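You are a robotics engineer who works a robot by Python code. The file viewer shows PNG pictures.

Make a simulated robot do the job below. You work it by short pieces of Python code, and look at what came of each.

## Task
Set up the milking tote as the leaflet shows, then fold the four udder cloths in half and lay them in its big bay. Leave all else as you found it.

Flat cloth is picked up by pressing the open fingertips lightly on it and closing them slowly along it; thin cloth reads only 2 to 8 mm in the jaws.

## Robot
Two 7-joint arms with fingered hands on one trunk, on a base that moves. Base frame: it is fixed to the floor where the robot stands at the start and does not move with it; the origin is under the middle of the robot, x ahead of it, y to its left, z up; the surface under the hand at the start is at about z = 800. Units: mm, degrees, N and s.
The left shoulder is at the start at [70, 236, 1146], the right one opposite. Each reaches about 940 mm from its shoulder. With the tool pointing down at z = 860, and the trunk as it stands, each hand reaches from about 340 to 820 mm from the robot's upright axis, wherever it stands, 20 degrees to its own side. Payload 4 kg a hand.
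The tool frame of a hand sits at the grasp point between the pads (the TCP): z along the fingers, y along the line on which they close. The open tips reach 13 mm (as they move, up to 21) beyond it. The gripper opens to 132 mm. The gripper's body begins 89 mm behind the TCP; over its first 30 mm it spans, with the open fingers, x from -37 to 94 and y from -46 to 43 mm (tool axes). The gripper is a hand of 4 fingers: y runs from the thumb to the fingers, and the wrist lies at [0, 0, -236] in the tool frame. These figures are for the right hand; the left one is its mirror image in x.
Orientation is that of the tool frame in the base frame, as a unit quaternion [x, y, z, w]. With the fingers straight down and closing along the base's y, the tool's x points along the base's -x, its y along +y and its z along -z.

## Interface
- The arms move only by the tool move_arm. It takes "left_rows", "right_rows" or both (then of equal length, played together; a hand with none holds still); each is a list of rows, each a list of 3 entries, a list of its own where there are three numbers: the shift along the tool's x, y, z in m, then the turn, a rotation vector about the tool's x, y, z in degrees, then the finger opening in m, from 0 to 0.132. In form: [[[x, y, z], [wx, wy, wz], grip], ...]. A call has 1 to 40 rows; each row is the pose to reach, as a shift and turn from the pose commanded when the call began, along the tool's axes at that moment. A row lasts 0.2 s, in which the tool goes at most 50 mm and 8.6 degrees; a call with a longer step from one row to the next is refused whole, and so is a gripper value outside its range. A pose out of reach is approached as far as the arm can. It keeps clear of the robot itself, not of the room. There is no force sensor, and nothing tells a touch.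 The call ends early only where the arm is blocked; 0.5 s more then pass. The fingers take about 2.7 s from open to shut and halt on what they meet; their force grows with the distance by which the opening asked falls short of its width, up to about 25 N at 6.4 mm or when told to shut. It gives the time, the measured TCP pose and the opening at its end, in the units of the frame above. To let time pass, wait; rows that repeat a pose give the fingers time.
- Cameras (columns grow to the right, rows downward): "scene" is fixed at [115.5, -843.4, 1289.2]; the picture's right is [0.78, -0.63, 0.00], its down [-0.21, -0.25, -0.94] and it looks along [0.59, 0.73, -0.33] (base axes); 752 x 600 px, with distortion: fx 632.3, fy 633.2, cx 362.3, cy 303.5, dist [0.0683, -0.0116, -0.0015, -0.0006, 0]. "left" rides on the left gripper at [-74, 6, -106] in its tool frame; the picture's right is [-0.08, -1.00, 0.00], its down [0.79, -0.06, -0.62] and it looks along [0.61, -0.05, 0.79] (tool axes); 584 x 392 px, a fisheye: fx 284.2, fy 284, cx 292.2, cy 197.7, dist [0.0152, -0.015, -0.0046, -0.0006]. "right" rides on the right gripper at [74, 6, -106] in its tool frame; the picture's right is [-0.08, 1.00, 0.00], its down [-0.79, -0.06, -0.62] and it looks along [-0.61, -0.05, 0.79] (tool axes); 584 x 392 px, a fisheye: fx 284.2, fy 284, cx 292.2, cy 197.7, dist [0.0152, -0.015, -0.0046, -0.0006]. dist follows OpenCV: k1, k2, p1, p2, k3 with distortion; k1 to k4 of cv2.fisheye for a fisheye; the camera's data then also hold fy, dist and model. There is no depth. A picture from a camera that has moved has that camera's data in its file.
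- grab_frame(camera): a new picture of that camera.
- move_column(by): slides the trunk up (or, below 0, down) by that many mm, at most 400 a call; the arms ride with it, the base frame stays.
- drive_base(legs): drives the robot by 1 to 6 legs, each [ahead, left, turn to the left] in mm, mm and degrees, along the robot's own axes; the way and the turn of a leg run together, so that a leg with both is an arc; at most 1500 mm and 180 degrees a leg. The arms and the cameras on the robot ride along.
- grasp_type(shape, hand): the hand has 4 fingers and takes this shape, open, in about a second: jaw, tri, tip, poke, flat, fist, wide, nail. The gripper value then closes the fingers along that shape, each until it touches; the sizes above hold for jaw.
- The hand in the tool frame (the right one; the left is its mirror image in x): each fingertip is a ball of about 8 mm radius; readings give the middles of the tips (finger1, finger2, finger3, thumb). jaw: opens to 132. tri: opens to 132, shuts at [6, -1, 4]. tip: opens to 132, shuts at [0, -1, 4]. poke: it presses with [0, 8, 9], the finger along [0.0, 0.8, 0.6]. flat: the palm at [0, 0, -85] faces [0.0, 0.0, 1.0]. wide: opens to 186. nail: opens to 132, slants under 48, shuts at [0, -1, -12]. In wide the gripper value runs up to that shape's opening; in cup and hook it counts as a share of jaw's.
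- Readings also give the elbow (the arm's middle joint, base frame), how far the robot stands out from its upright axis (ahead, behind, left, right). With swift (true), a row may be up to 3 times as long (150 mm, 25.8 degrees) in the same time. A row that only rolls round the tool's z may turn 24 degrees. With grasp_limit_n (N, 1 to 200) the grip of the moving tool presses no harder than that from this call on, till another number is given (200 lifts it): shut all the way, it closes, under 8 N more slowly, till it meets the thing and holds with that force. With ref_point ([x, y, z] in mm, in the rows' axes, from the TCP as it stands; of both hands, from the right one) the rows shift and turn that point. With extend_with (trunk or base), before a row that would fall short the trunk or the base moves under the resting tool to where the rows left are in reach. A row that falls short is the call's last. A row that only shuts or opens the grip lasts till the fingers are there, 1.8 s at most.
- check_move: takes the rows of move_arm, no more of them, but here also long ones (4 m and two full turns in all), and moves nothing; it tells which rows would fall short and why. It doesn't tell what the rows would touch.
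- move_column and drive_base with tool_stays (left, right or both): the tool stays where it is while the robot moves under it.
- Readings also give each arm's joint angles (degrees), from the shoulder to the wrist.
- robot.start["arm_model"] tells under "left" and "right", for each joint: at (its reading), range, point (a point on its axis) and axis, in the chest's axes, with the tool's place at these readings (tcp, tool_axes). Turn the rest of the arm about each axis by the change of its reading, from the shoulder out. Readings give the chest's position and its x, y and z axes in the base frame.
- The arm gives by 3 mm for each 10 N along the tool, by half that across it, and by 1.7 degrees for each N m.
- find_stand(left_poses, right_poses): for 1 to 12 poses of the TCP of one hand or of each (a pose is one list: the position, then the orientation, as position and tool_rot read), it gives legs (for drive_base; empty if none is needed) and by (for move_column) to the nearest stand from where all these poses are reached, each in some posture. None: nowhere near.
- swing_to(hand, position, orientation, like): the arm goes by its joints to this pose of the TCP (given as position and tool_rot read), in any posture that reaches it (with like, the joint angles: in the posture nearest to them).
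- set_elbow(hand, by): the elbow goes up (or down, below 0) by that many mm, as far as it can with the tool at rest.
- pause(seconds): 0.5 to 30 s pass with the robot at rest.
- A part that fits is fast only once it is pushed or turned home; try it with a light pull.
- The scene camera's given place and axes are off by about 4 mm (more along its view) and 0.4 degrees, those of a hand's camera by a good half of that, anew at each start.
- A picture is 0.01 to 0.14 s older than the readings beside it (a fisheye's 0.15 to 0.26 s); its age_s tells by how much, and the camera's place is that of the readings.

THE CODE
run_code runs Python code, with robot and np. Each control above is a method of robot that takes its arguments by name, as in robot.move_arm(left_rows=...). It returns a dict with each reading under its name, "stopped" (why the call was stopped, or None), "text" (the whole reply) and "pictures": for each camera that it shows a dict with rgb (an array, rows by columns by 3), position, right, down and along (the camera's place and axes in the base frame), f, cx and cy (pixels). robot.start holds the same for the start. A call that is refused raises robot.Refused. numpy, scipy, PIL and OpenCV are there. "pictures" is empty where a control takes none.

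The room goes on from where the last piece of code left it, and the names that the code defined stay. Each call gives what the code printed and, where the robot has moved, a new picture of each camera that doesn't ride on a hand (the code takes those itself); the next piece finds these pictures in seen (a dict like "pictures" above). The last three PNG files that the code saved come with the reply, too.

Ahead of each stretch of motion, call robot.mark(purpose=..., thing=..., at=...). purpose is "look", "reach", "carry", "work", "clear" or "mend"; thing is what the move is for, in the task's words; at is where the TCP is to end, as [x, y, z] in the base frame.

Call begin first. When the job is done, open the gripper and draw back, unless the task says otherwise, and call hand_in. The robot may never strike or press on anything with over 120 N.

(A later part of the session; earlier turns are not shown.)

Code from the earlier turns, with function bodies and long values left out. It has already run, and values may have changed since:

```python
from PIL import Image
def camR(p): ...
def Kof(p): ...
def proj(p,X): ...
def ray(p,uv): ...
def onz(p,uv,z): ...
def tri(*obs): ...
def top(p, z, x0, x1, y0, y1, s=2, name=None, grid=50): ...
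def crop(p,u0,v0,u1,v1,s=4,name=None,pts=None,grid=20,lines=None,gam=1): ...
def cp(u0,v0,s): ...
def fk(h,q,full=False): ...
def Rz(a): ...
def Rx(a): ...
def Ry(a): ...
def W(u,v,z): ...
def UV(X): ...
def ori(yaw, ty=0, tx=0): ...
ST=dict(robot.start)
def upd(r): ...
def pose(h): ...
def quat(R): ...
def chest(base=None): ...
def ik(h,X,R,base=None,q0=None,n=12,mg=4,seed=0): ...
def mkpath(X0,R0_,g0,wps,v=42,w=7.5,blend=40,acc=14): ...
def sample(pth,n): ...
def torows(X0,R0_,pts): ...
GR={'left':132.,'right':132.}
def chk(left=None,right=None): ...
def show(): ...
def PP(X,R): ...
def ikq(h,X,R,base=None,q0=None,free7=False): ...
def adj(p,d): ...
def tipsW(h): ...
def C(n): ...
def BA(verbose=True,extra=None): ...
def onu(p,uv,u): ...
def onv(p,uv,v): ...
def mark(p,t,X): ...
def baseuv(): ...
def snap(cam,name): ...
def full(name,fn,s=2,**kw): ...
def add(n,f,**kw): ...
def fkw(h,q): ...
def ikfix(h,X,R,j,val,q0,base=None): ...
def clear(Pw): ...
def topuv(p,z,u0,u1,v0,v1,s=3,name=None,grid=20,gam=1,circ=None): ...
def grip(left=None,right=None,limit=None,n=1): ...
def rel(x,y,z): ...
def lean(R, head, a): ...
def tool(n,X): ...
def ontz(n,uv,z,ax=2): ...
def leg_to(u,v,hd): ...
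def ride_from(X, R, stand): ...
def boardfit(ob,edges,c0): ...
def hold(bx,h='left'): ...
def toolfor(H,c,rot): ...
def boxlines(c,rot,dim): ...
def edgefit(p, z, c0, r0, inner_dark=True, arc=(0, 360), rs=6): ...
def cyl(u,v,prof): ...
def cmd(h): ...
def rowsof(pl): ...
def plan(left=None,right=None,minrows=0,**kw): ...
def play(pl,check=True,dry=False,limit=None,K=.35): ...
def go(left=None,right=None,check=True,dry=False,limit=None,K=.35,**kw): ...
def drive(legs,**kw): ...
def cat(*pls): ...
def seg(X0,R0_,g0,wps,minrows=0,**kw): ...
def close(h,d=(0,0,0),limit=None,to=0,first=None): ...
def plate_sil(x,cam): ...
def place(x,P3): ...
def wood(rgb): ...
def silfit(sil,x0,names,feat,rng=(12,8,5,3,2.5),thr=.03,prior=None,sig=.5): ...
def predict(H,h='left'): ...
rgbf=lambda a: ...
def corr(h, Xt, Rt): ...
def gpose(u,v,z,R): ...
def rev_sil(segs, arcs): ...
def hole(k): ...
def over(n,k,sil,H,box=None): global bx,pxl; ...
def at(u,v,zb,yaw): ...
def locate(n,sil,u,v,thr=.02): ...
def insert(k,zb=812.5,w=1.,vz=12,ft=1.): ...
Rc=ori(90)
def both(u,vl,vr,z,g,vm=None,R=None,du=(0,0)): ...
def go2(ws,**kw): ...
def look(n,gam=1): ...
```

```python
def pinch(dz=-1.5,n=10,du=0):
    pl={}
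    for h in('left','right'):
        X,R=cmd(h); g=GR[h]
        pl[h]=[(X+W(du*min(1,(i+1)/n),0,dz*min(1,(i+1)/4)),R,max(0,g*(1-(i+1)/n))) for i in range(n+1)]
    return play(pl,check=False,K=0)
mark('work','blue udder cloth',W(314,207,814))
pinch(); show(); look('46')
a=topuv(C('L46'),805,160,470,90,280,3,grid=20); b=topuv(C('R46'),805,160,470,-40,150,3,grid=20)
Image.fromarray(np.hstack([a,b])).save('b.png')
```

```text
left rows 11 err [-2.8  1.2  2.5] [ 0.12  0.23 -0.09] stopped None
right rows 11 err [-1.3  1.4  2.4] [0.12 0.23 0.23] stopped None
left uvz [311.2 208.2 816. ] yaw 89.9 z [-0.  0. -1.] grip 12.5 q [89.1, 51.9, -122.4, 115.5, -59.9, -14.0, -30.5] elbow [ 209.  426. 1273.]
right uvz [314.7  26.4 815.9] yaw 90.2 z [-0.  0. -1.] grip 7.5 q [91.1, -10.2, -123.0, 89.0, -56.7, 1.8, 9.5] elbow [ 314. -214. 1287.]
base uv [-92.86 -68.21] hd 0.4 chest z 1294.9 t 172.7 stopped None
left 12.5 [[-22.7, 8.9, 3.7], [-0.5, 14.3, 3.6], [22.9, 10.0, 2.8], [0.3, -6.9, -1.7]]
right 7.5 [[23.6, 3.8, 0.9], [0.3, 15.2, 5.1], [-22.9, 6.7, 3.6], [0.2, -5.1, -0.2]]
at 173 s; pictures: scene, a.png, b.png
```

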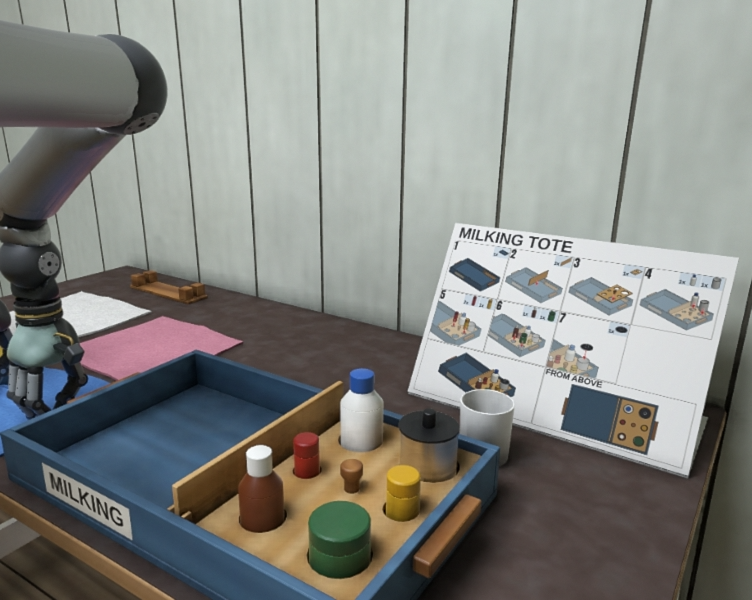

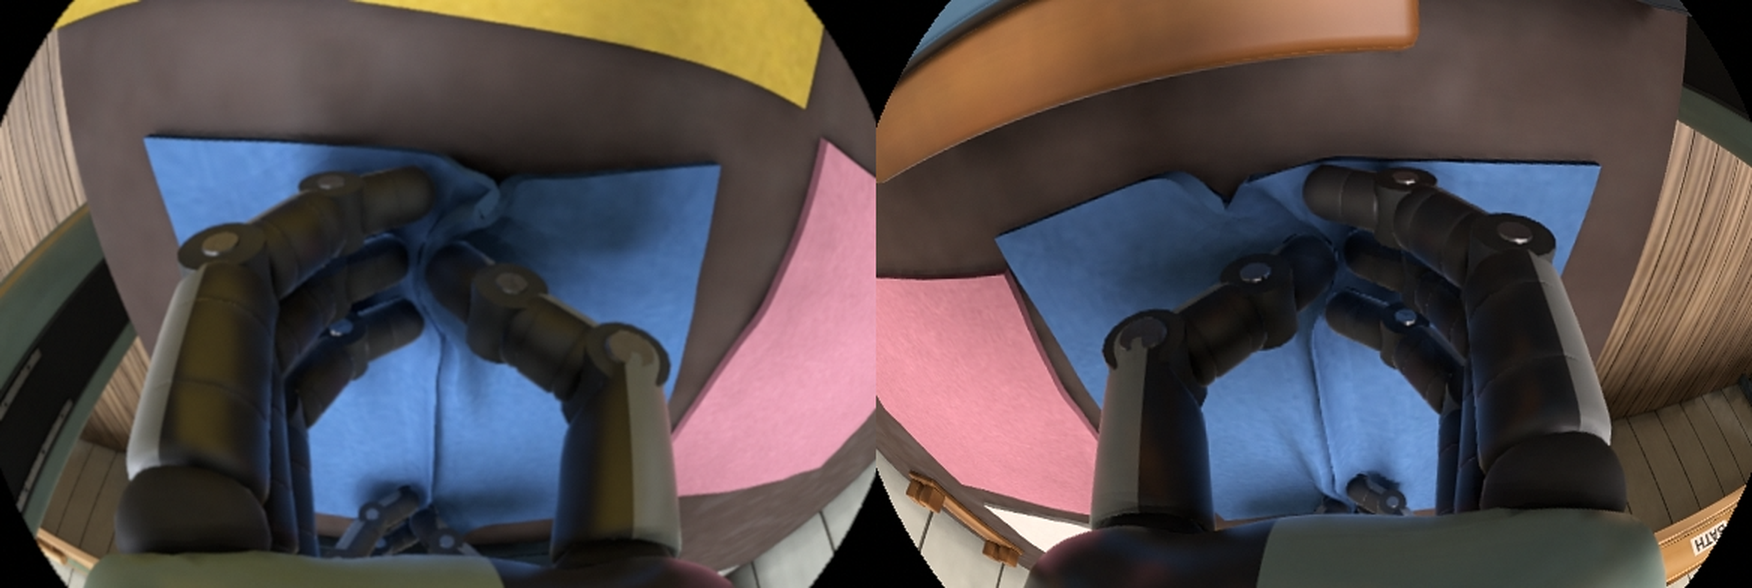

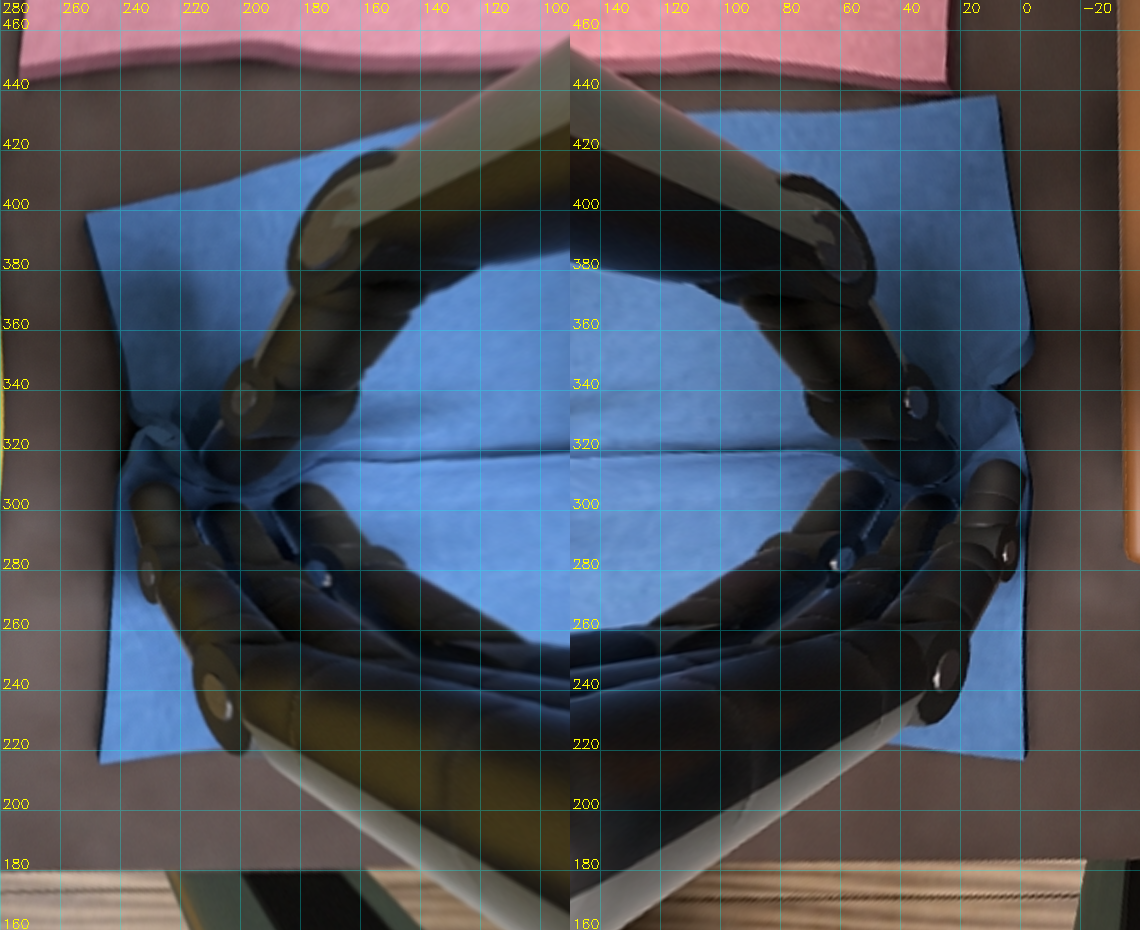

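```python
X,R=cmd('right')
mark('mend','blue udder cloth',W(322,25,814))
play({'right':[(X+[0,0,.3*i],R,g) for i,g in enumerate([8,16,24,32,40,48,52])]},check=False,K=0); look('47')
a=topuv(C('L47'),805,160,470,90,280,3,grid=20); b=topuv(C('R47'),805,160,470,-40,150,3,grid=20)
Image.fromarray(np.hstack([a,b])).save('b.png'); print(UV(tipsW('right')))
```

```text
right rows 7 err [-1.4 -0.8  2.6] [0.   0.   0.07] stopped None
left 12.2 [[-22.7, 8.9, 3.7], [-0.5, 14.3, 3.6], [23.7, 8.7, 2.9], [0.3, -6.9, -1.7]]
right 54.1 [[23.8, 36.5, 5.2], [0.1, 34.7, 6.1], [-22.7, 36.1, 5.4], [0.1, -36.3, 2.5]]
[[278.16   0.38 812.7 ]
 [279.93  24.08 811.8 ]
 [278.5   46.88 812.5 ]
 [350.93  24.17 815.4 ]]
at 176 s; pictures: scene, a.png, b.png
```

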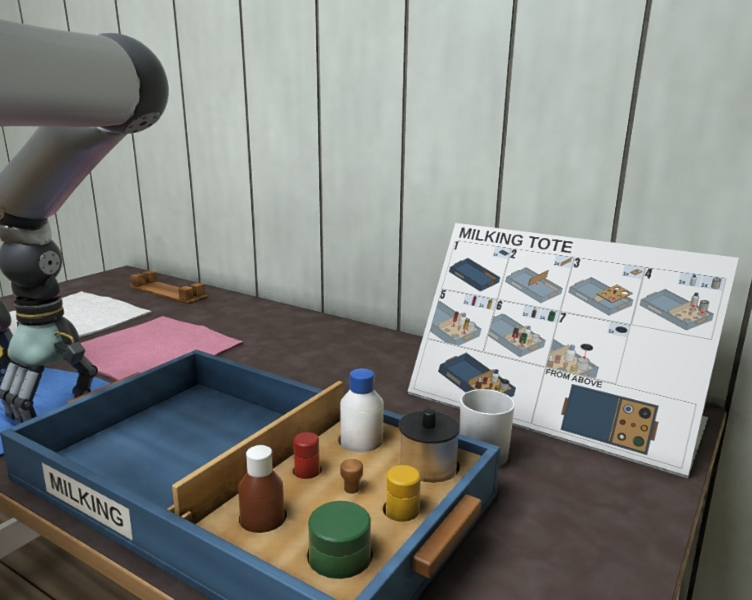

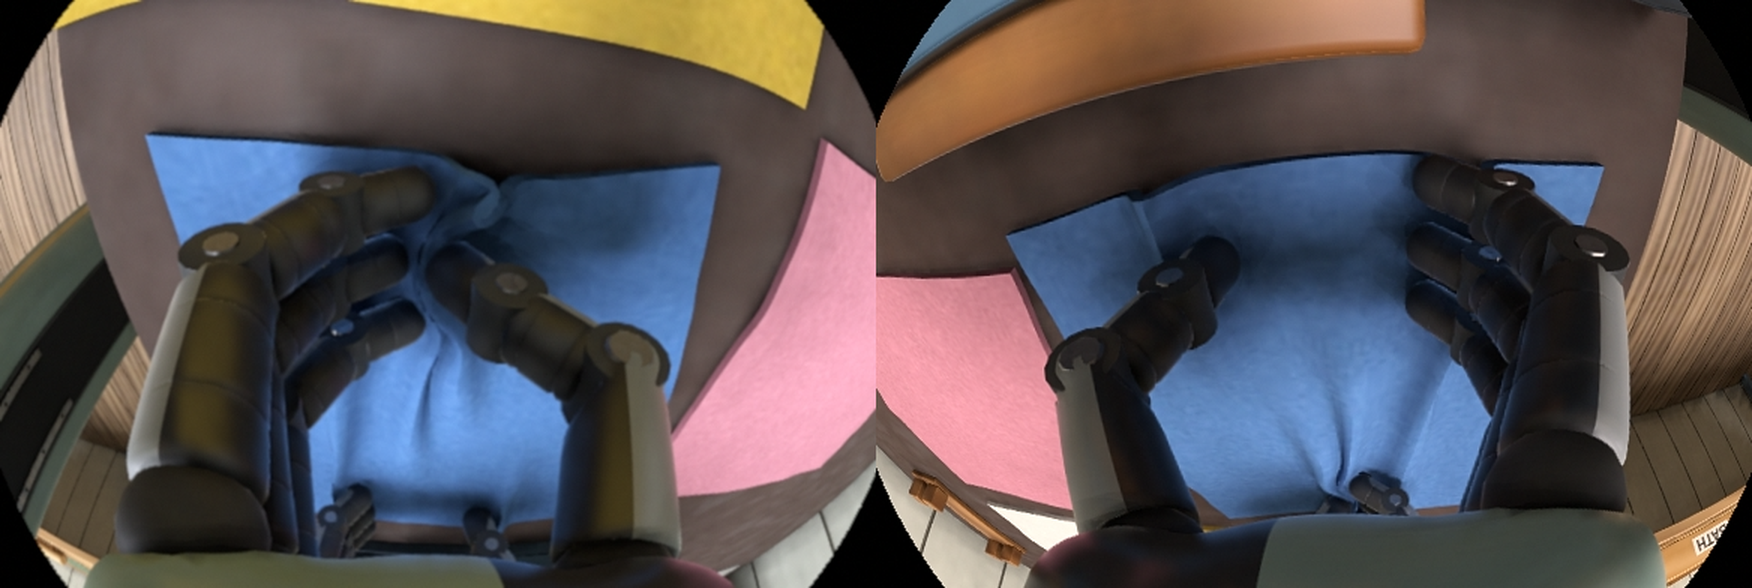

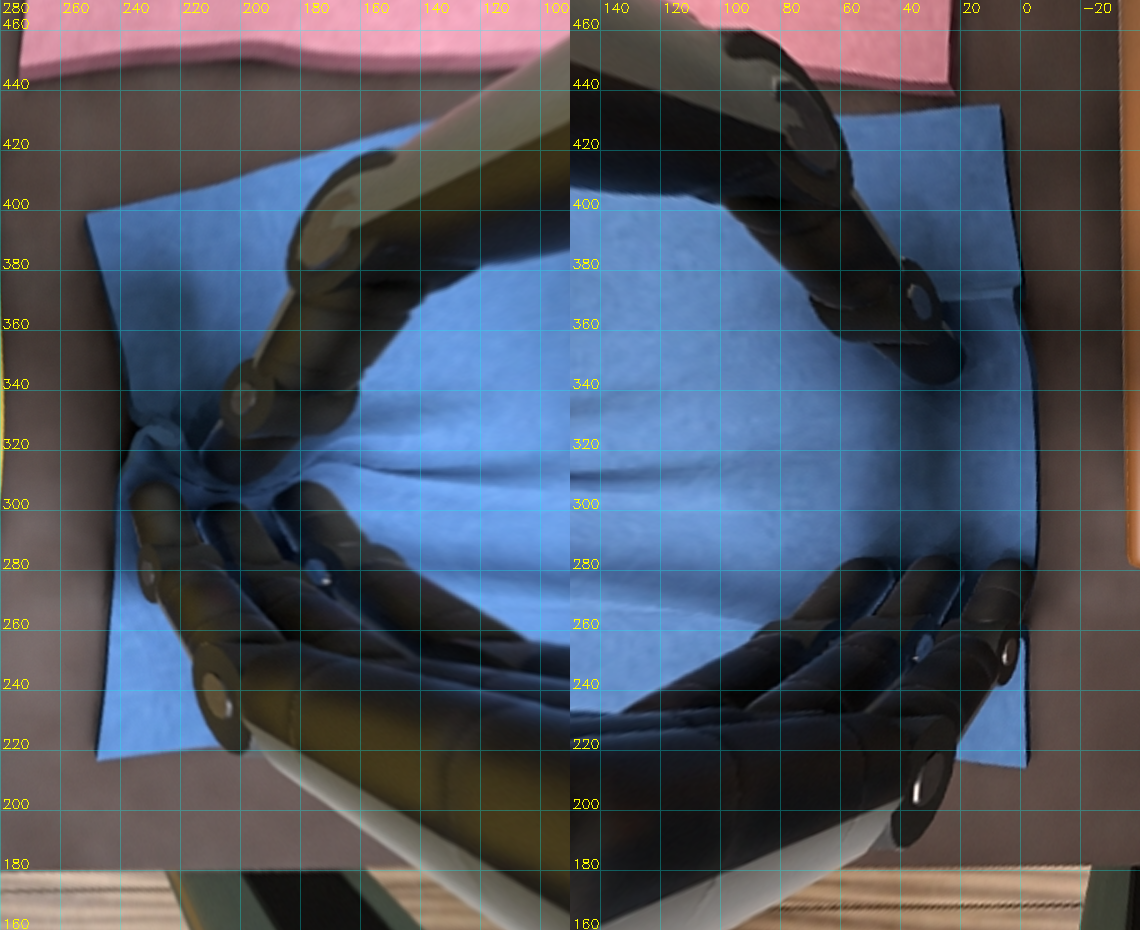

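```python
X,R=cmd('right'); Rr_=ori(90,tx=-2.5)
play({'right':[(X+[0,0,7],R,52),(W(322,26,823),Rr_,52),(W(323.5,26,817),Rr_,52),(W(323.5,26,813.5),Rr_,52)]+[(W(323.5-.5*i,26,813.2),Rr_,max(0,52-5.2*(i+1))) for i in range(11)]},check=False,K=0)
look('48')
a=topuv(C('L48'),805,160,470,90,280,3,grid=20); b=topuv(C('R48'),805,160,470,-40,150,3,grid=20)
Image.fromarray(np.hstack([a,b])).save('b.png'); print(UV(tipsW('right')))
```

```text
right rows 15 err [-0.2 -0.5  1.6] [ 0.03 -0.05 -0.02] stopped None
left 12.2 [[-22.7, 8.9, 3.7], [-0.5, 14.3, 3.6], [23.7, 8.7, 2.9], [0.3, -6.9, -1.7]]
right 10.4 [[22.8, 8.3, 3.1], [0.4, 15.2, 5.2], [-23.1, 6.6, 2.4], [0.0, -7.4, 0.2]]
[[309.83   2.75 812.05]
 [302.85  25.15 810.25]
 [311.57  48.64 812.7 ]
 [325.65  25.54 814.28]]
at 180 s; pictures: scene, a.png, b.png
```

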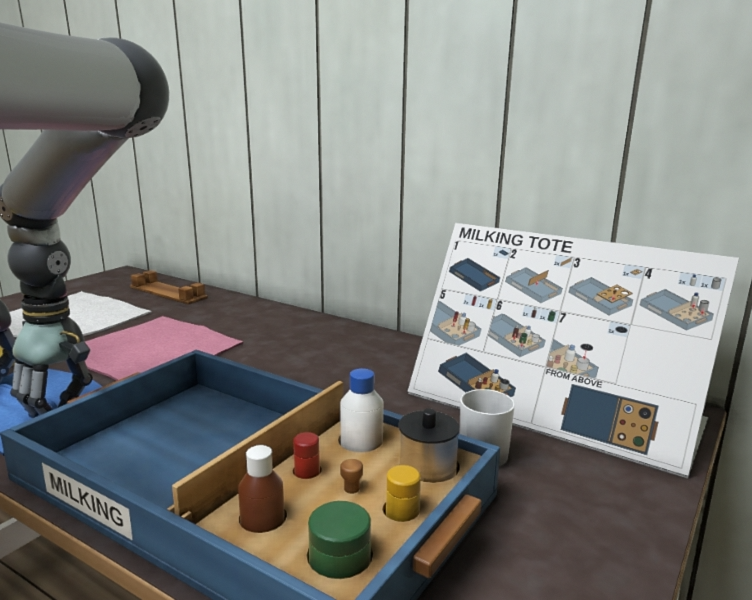

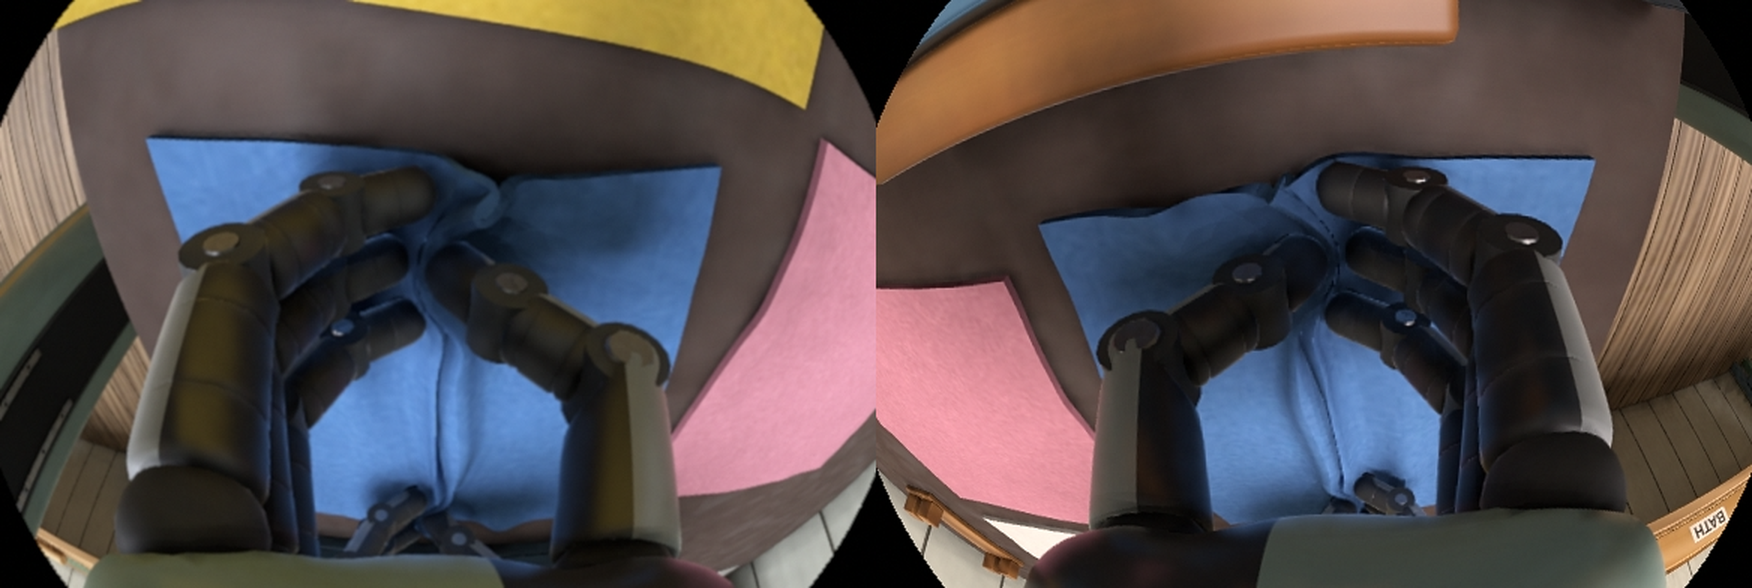

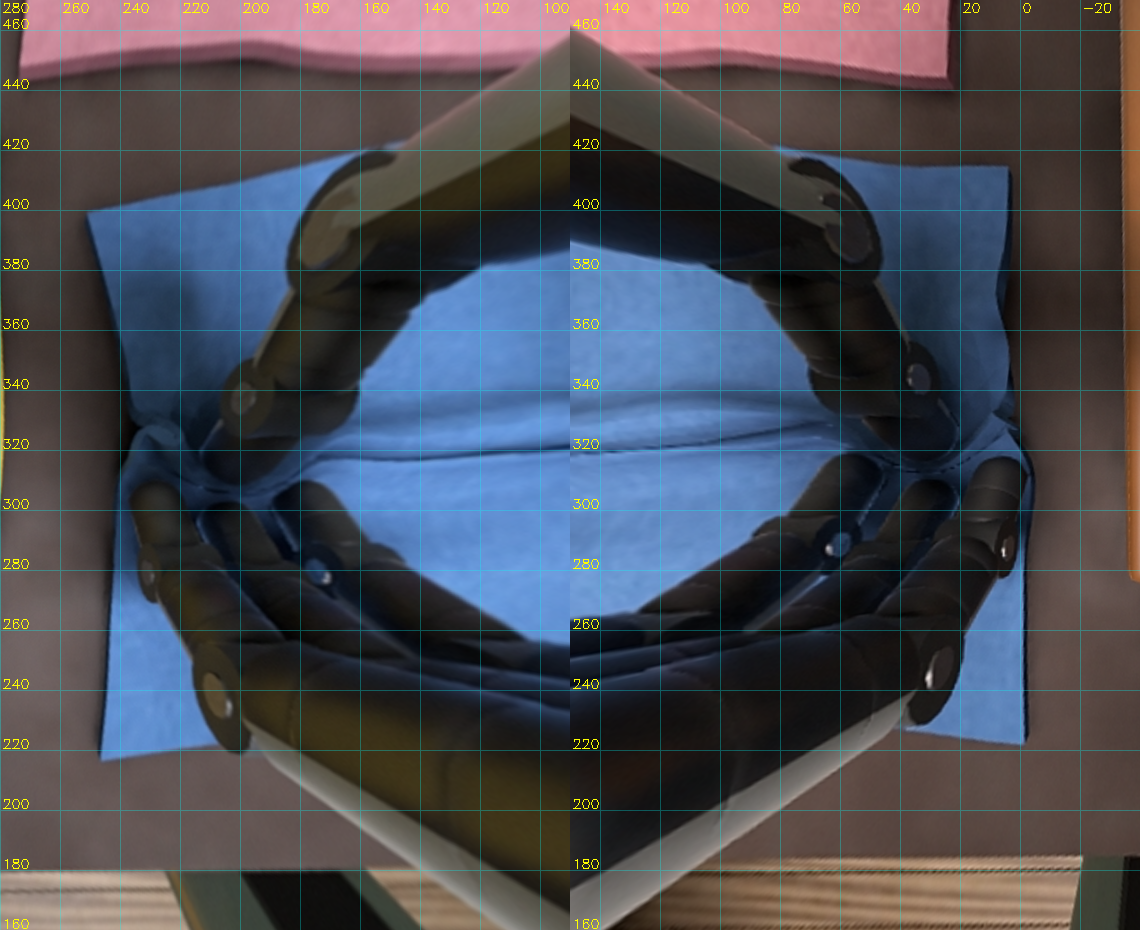

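```python
show()
```

```text
left uvz [311.4 208.2 815.9] yaw 90.0 z [-0.01  0.   -1.  ] grip 12.2 q [89.1, 52.0, -122.4, 115.5, -60.0, -14.0, -30.4] elbow [ 206.  429. 1274.]
right uvz [318.3  25.5 814.8] yaw 90.0 z [-0.04  0.   -1.  ] grip 10.4 q [90.6, -10.0, -122.7, 86.5, -56.8, 4.7, 7.4] elbow [ 315. -211. 1281.]
base uv [-92.86 -68.21] hd 0.5 chest z 1295.1 t 180.3 stopped None
at 180 s; pictures: none, as the robot has not moved
```

```python
look('49')
full('S49','b.png')
```

```text
left 12.2 [[-22.7, 8.9, 3.7], [-0.5, 14.3, 3.6], [23.7, 8.7, 2.9], [0.3, -6.9, -1.7]]
right 10.4 [[22.8, 8.3, 3.1], [0.4, 15.2, 5.2], [-23.1, 6.6, 2.4], [0.0, -7.4, 0.2]]
at 180 s; pictures: a.png, b.png
```

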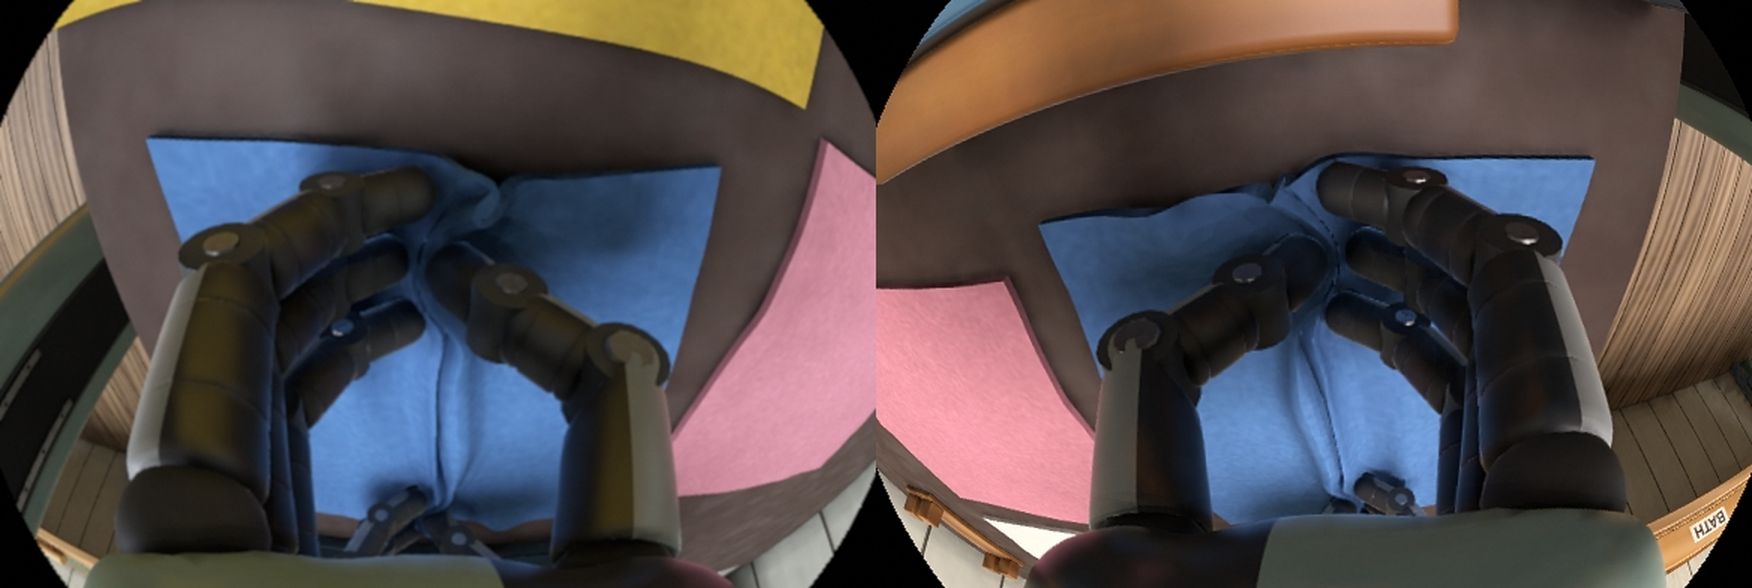

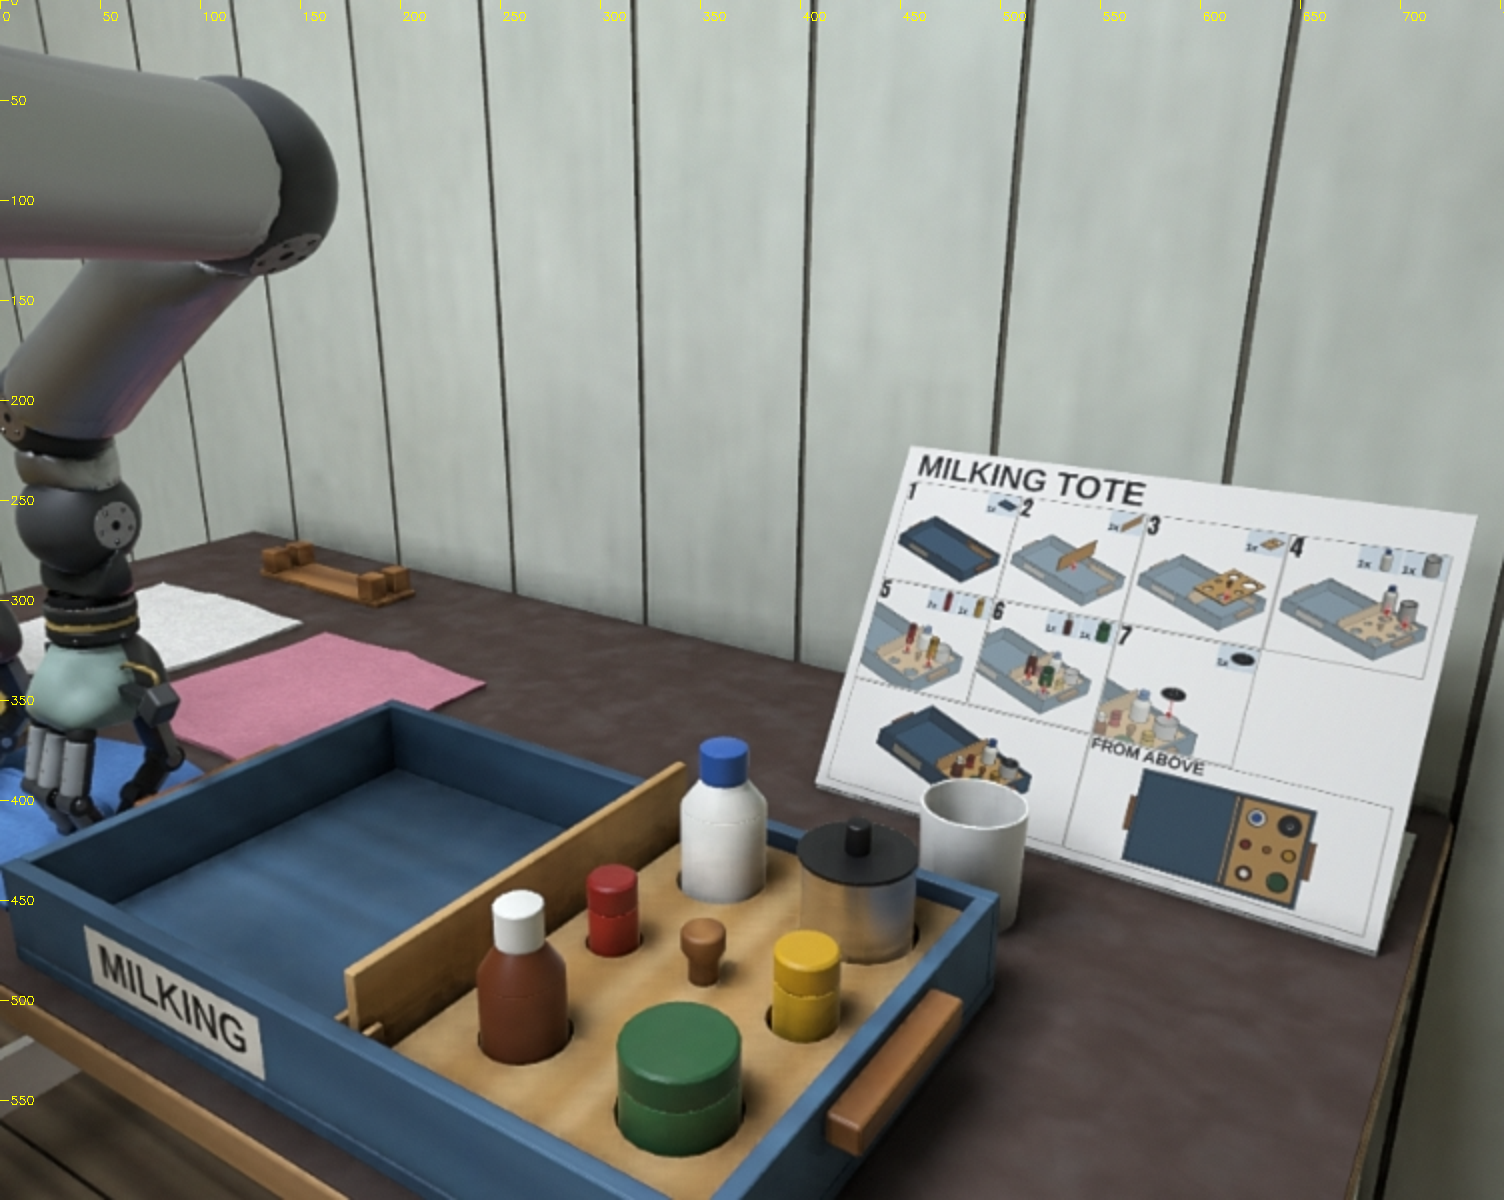

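```python
ql=ST['left_joint_angles'] if 'left_joint_angles' in ST else None
print([k for k in ST.keys()])
Rl=lean(Rc,180,30)
for base in [(-93,-68,0.4,1295),(-110,-150,0.4,1295),(-120,-190,0.4,1295),(-130,-218,0.4,1295)]:
    print(base)
    for nm,u,z,R in [('pre',235,990,Rc),('touch',228,922,Rc),('end',357,830,Rl),('after',390,900,Rl),('endv',357,830,Rc)]:
        o=[]
        for h,v in(('left',-127),('right',-309)):
            e,q,m=ikq(h,W(u,v,z),R,base=base,q0=[90,0,-120,100,-57,0,0])
            o.append((round(e,1),round(m),q.round().astype(int).tolist()))
        print('  ',nm,o)
```

```text
['stopped', 'text', 'time', 'left_position', 'left_tool_rot', 'left_grip_width', 'left_shape', 'left_fingertips', 'left_joint angles', 'left_elbow', 'right_position', 'right_tool_rot', 'right_grip_width', 'right_shape', 'right_fingertips', 'right_joint angles', 'right_elbow', 'trunk travel left (down, up)', 'robot x, y, heading', 'stands out', 'chest position', 'chest axes', 'pictures', 'arm_model', "left joints allow a turn about the tool's z of", "right joints allow a turn about the tool's z of"]
(-93, -68, 0.4, 1295)
   pre [(np.float64(0.0), 19, [117, -4, -111, 119, -57, 13, 31]), (np.float64(6.5), 0, [102, 59, -102, 144, -84, 3, -5])]
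   touch [(np.float64(0.0), 17, [105, -6, -114, 116, -60, 3, 29]), (np.float64(0.0), 2, [107, 53, -127, 142, -68, -11, -6])]
   end [(np.float64(0.0), 5, [85, -18, -135, 47, -64, 53, -22]), (np.float64(0.0), 15, [91, 24, -132, 76, -69, 34, -42])]
   after [(np.float64(0.0), 3, [95, -20, -141, 49, -60, 65, -19]), (np.float64(0.0), 11, [100, 21, -136, 74, -73, 43, -45])]
   endv [(np.float64(0.0), 19, [89, -4, -118, 86, -62, 1, 0]), (np.float64(0.0), 23, [90, 45, -121, 109, -61, -9, -28])]
(-110, -150, 0.4, 1295)
   pre [(np.float64(0.0), 16, [119, 9, -116, 128, -56, 10, 25]), (np.float64(0.0), 3, [120, 35, -123, 141, -63, 5, 10])]
   touch [(np.float64(0.0), 19, [107, 7, -119, 125, -58, -1, 23]), (np.float64(0.0), 7, [106, 34, -124, 137, -63, -8, 8])]
   end [(np.float64(0.0), 15, [87, -7, -132, 55, -67, 47, -29]), (np.float64(0.0), 15, [90, 13, -132, 69, -68, 39, -36])]
   after [(np.float64(0.0), 10, [95, -10, -137, 53, -68, 59, -31]), (np.float64(0.0), 11, [98, 10, -136, 67, -71, 49, -39])]
   endv [(np.float64(0.0), 25, [91, 8, -121, 94, -59, -1, -5]), (np.float64(0.0), 24, [91, 31, -121, 104, -60, -6, -18])]
(-120, -190, 0.4, 1295)
   pre [(np.float64(0.0), 13, [119, 16, -118, 131, -58, 9, 20]), (np.float64(0.0), 8, [119, 27, -121, 136, -60, 7, 14])]
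   touch [(np.float64(0.0), 16, [107, 15, -121, 128, -59, -2, 18]), (np.float64(0.0), 11, [107, 26, -123, 133, -61, -5, 12])]
   end [(np.float64(0.0), 14, [87, -3, -133, 57, -68, 46, -32]), (np.float64(0.0), 15, [89, 6, -132, 63, -68, 43, -35])]
   after [(np.float64(0.0), 9, [95, -6, -138, 54, -70, 58, -36]), (np.float64(0.0), 10, [97, 3, -137, 61, -71, 53, -38])]
   endv [(np.float64(0.0), 25, [91, 14, -121, 96, -59, -2, -10]), (np.float64(0.0), 24, [91, 24, -121, 100, -60, -4, -14])]
(-130, -218, 0.4, 1295)
   pre [(np.float64(0.0), 12, [119, 22, -120, 132, -59, 8, 15]), (np.float64(0.0), 12, [119, 22, -120, 132, -59, 8, 16])]
   touch [(np.float64(0.0), 15, [107, 20, -122, 129, -60, -3, 13]), (np.float64(0.0), 15, [107, 21, -122, 129, -60, -3, 14])]
   end [(np.float64(0.0), 13, [87, 0, -134, 56, -69, 47, -36]), (np.float64(0.0), 14, [88, 1, -133, 57, -69, 46, -35])]
   after [(np.float64(0.0), 7, [95, -4, -140, 52, -72, 59, -40]), (np.float64(0.0), 8, [95, -3, -139, 54, -71, 58, -39])]
   endv [(np.float64(0.0), 25, [91, 18, -121, 96, -59, -2, -14]), (np.float64(0.0), 24, [91, 19, -121, 97, -60, -2, -13])]
at 180 s; pictures: none, as the robot has not moved
```

```python
mark('work','blue udder cloth: fold in half by lifting its middle',W(312,117,995))
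go(left=[(W(311,208,850),Rc,0,14),(W(308,206,995),Rc,0,30)],right=[(W(316,26,850),Rc,0,14),(W(308,24,995),Rc,0,30)],K=0.35)
show(); look('50')
crop(C('S50'),0,180,200,440,4,'b.png')
```

```text
left rows 10 err [-1.7  0.9  1.1] [0.02 0.16 0.07] stopped None
right rows 10 err [-1.2 -0.7  1.2] [-0.41 -0.02 -0.02] stopped None
left uvz [306.3 206.9 996.1] yaw 90.1 z [-0.  0. -1.] grip 8.1 q [117.5, 56.8, -120.6, 131.4, -75.2, 6.3, -18.9] elbow [ 170.  446. 1379.]
right uvz [306.8  23.3 996.2] yaw 90.0 z [ 0.   -0.01 -1.  ] grip 9.4 q [109.6, -4.0, -106.8, 102.9, -68.2, 15.0, 17.1] elbow [ 303. -248. 1406.]
base uv [-92.86 -68.21] hd 0.4 chest z 1295.3 t 182.7 stopped None
left 8.1 [[-23.0, 7.1, 3.8], [-0.2, 15.1, 6.0], [23.2, 7.2, 2.8], [0.4, -5.6, -0.6]]
right 9.4 [[23.1, 8.0, 2.4], [0.3, 16.2, 5.2], [-22.9, 5.9, 1.6], [0.0, -7.4, 0.2]]
at 183 s; pictures: scene, a.png, b.png
```

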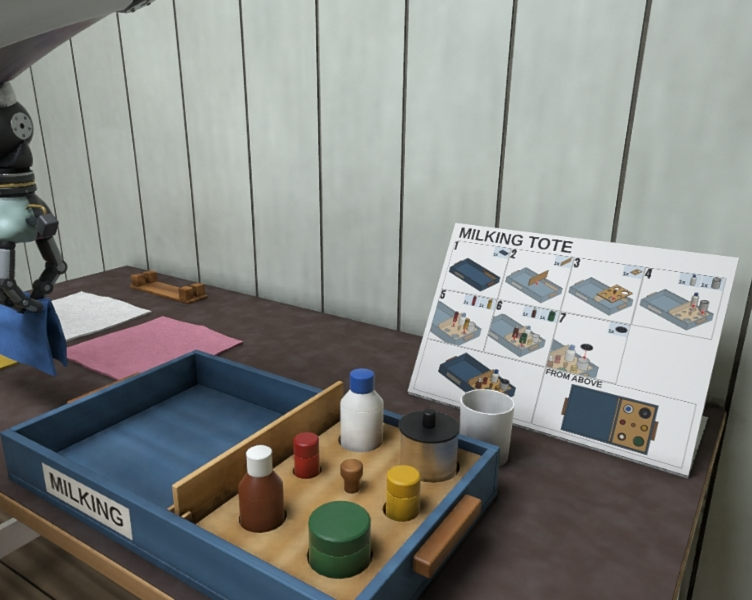

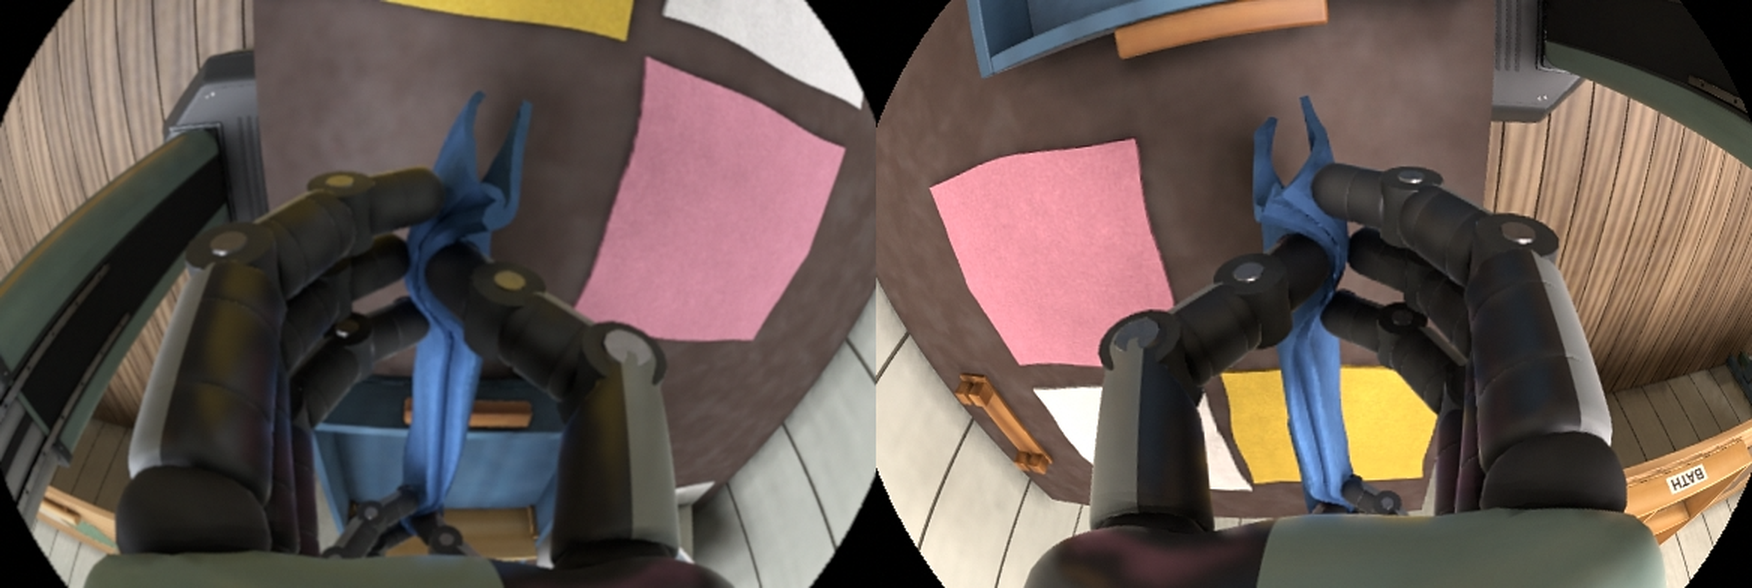

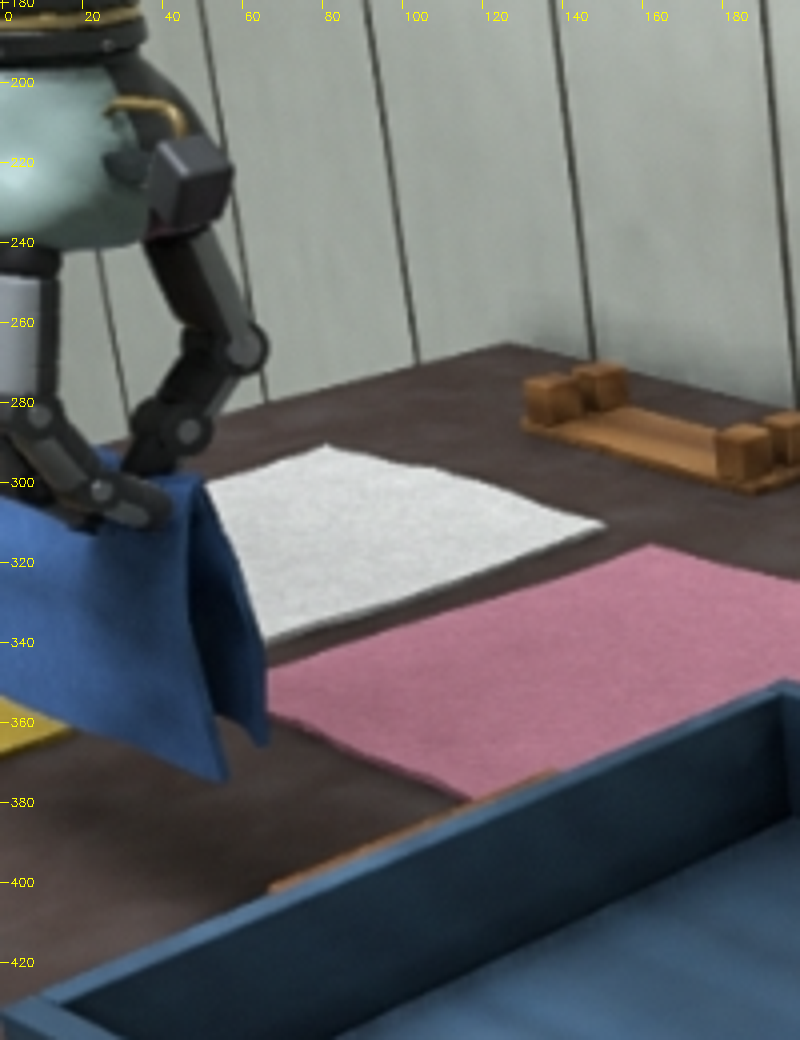

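```python
S=C('S50');Rr=C('R50');L=C('L50')
crop(Rr,230,40,330,160,8,'a.png'); crop(L,270,40,370,160,8,'b.png')
```

```text
at 183 s; pictures: a.png, b.png
```

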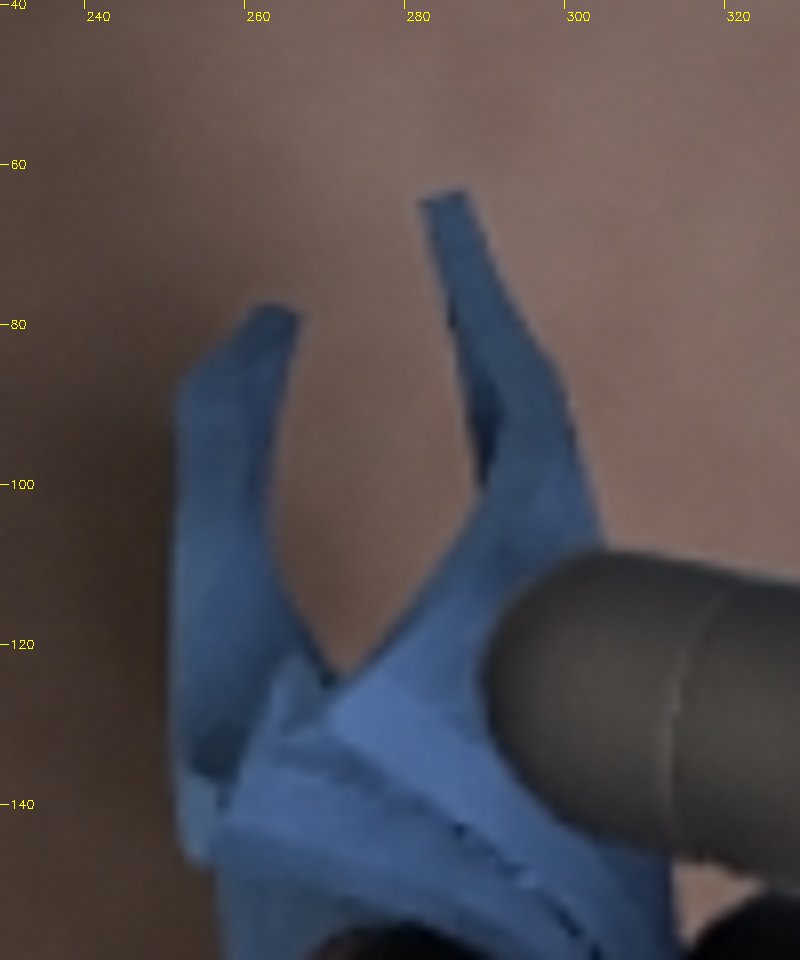

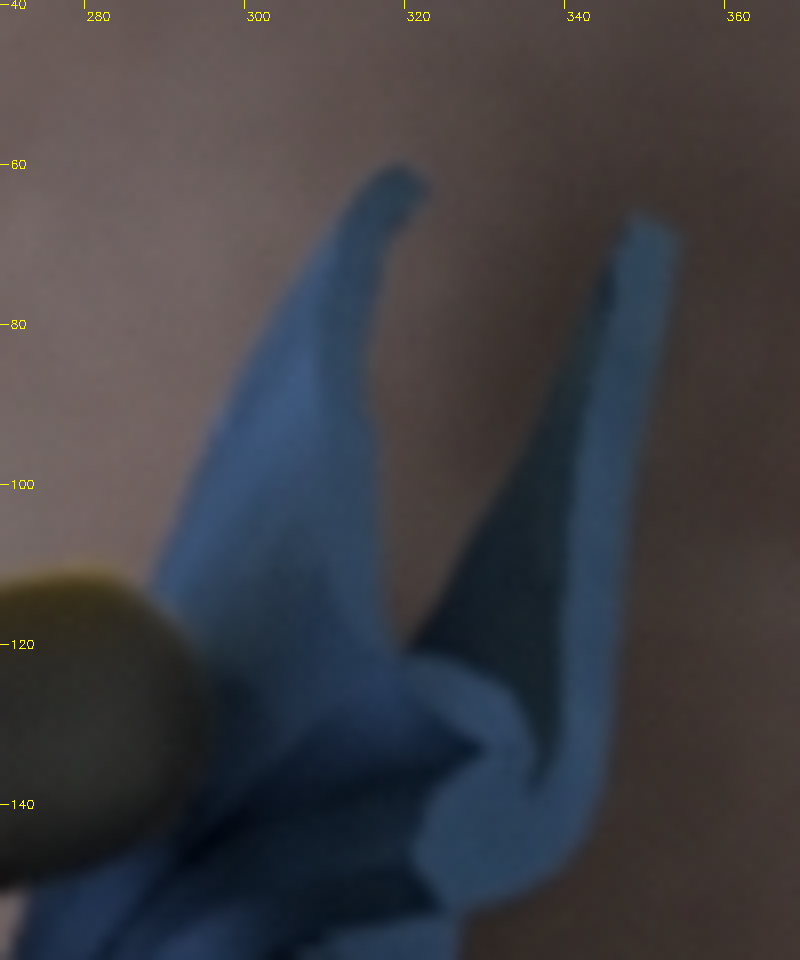

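```python
for nm,a,b in [('near',(56,374.3),(285,64)),('far',(66,365.5),(264.5,78)),('ridge',(48,299.5),(266,128))]:
    X,e=tri((S,a),(Rr,b)); print(nm,UV(X).round(1),e)
for nm,px in [('near',(321,61.5)),('far',(351.5,67.5))]:
    for z in (880,890,900): print(nm,z,UV(onz(L,px,z)).round(1))
```

```text
near [310.1  -4.1 889. ] [2.2, 2.2]
far [327.9   3.2 894. ] [0.0, 0.0]
ridge [ 316.4   -1.4 1000.2] [1.1, 1.1]
near 880 [325.  237.9 880. ]
near 890 [323.9 239.7 890. ]
near 900 [322.8 241.5 900. ]
far 880 [349.  236.1 880. ]
far 890 [346.8 238.  890. ]
far 900 [344.6 239.8 900. ]
at 183 s; pictures: none, as the robot has not moved
```

```python
mark('carry','blue udder cloth to the big bay',W(338,-219,838))
drive([leg_to(-130,-170,0.4)]); show()
def layway(u0,zf,vl,vr,sg=1,ztop=1003,L=110,ln=20,tx=(0,0)):
    # u0: TCP u at touch-down; zf: level of what it is laid on; sg=+1 lays away from the robot
    hd=180 if sg>0 else 0
    pts=[(0,zf+L+12,.3,26),(27,zf+L-12,.55,16),(84,zf+52,.85,16),(122,zf+26,1,12)]
    return {h:[(W(u0+sg*du,v,z),lean(ori(90,tx=t),hd,ln*k),0,vm) for du,z,k,vm in pts] for h,v,t in(('left',vl,tx[0]),('right',vr,tx[1]))}
lw=layway(220,812.5,-127,-311)
wl=[(W(226,-127,1003),Rc,0,34)]+lw['left']; wr=[(W(226,-311,1003),Rc,0,34)]+lw['right']
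go(left=wl,right=wr,dry=True)
look('51')
```

```text
left uvz [268.6 104.3 995.5] yaw 90.0 z [-0.  0. -1.] grip 8.1 q [117.4, 56.8, -120.7, 131.3, -75.1, 6.2, -19.0] elbow [ 131.  344. 1379.]
right uvz [270.6 -78.  995.2] yaw 90.0 z [ 0. -0. -1.] grip 9.4 q [109.5, -4.1, -106.9, 102.8, -68.2, 15.0, 17.1] elbow [ 271. -351. 1403.]
base uv [-132.71 -168.3 ] hd 0.5 chest z 1295.5 t 184.6 stopped None
rows 22 every row is in reach
left fingertips at the last pose, as now bent (base frame): [[351.0, -3.0, 838.0], [349.0, -28.0, 837.0], [363.0, -47.0, 838.0], [370.0, -21.0, 836.0]]
right fingertips at the last pose, as now bent (base frame): [[415.0, -223.0, 839.0], [400.0, -204.0, 839.0], [403.0, -179.0, 839.0], [422.0, -197.0, 836.0]]
left 8.1 [[-23.0, 7.1, 3.8], [-0.2, 15.1, 6.0], [23.2, 7.2, 2.8], [0.4, -5.6, -0.6]]
right 9.4 [[23.1, 8.0, 2.4], [0.3, 16.2, 5.2], [-22.9, 5.9, 1.6], [0.0, -7.4, 0.2]]
at 185 s; pictures: scene, a.png
```

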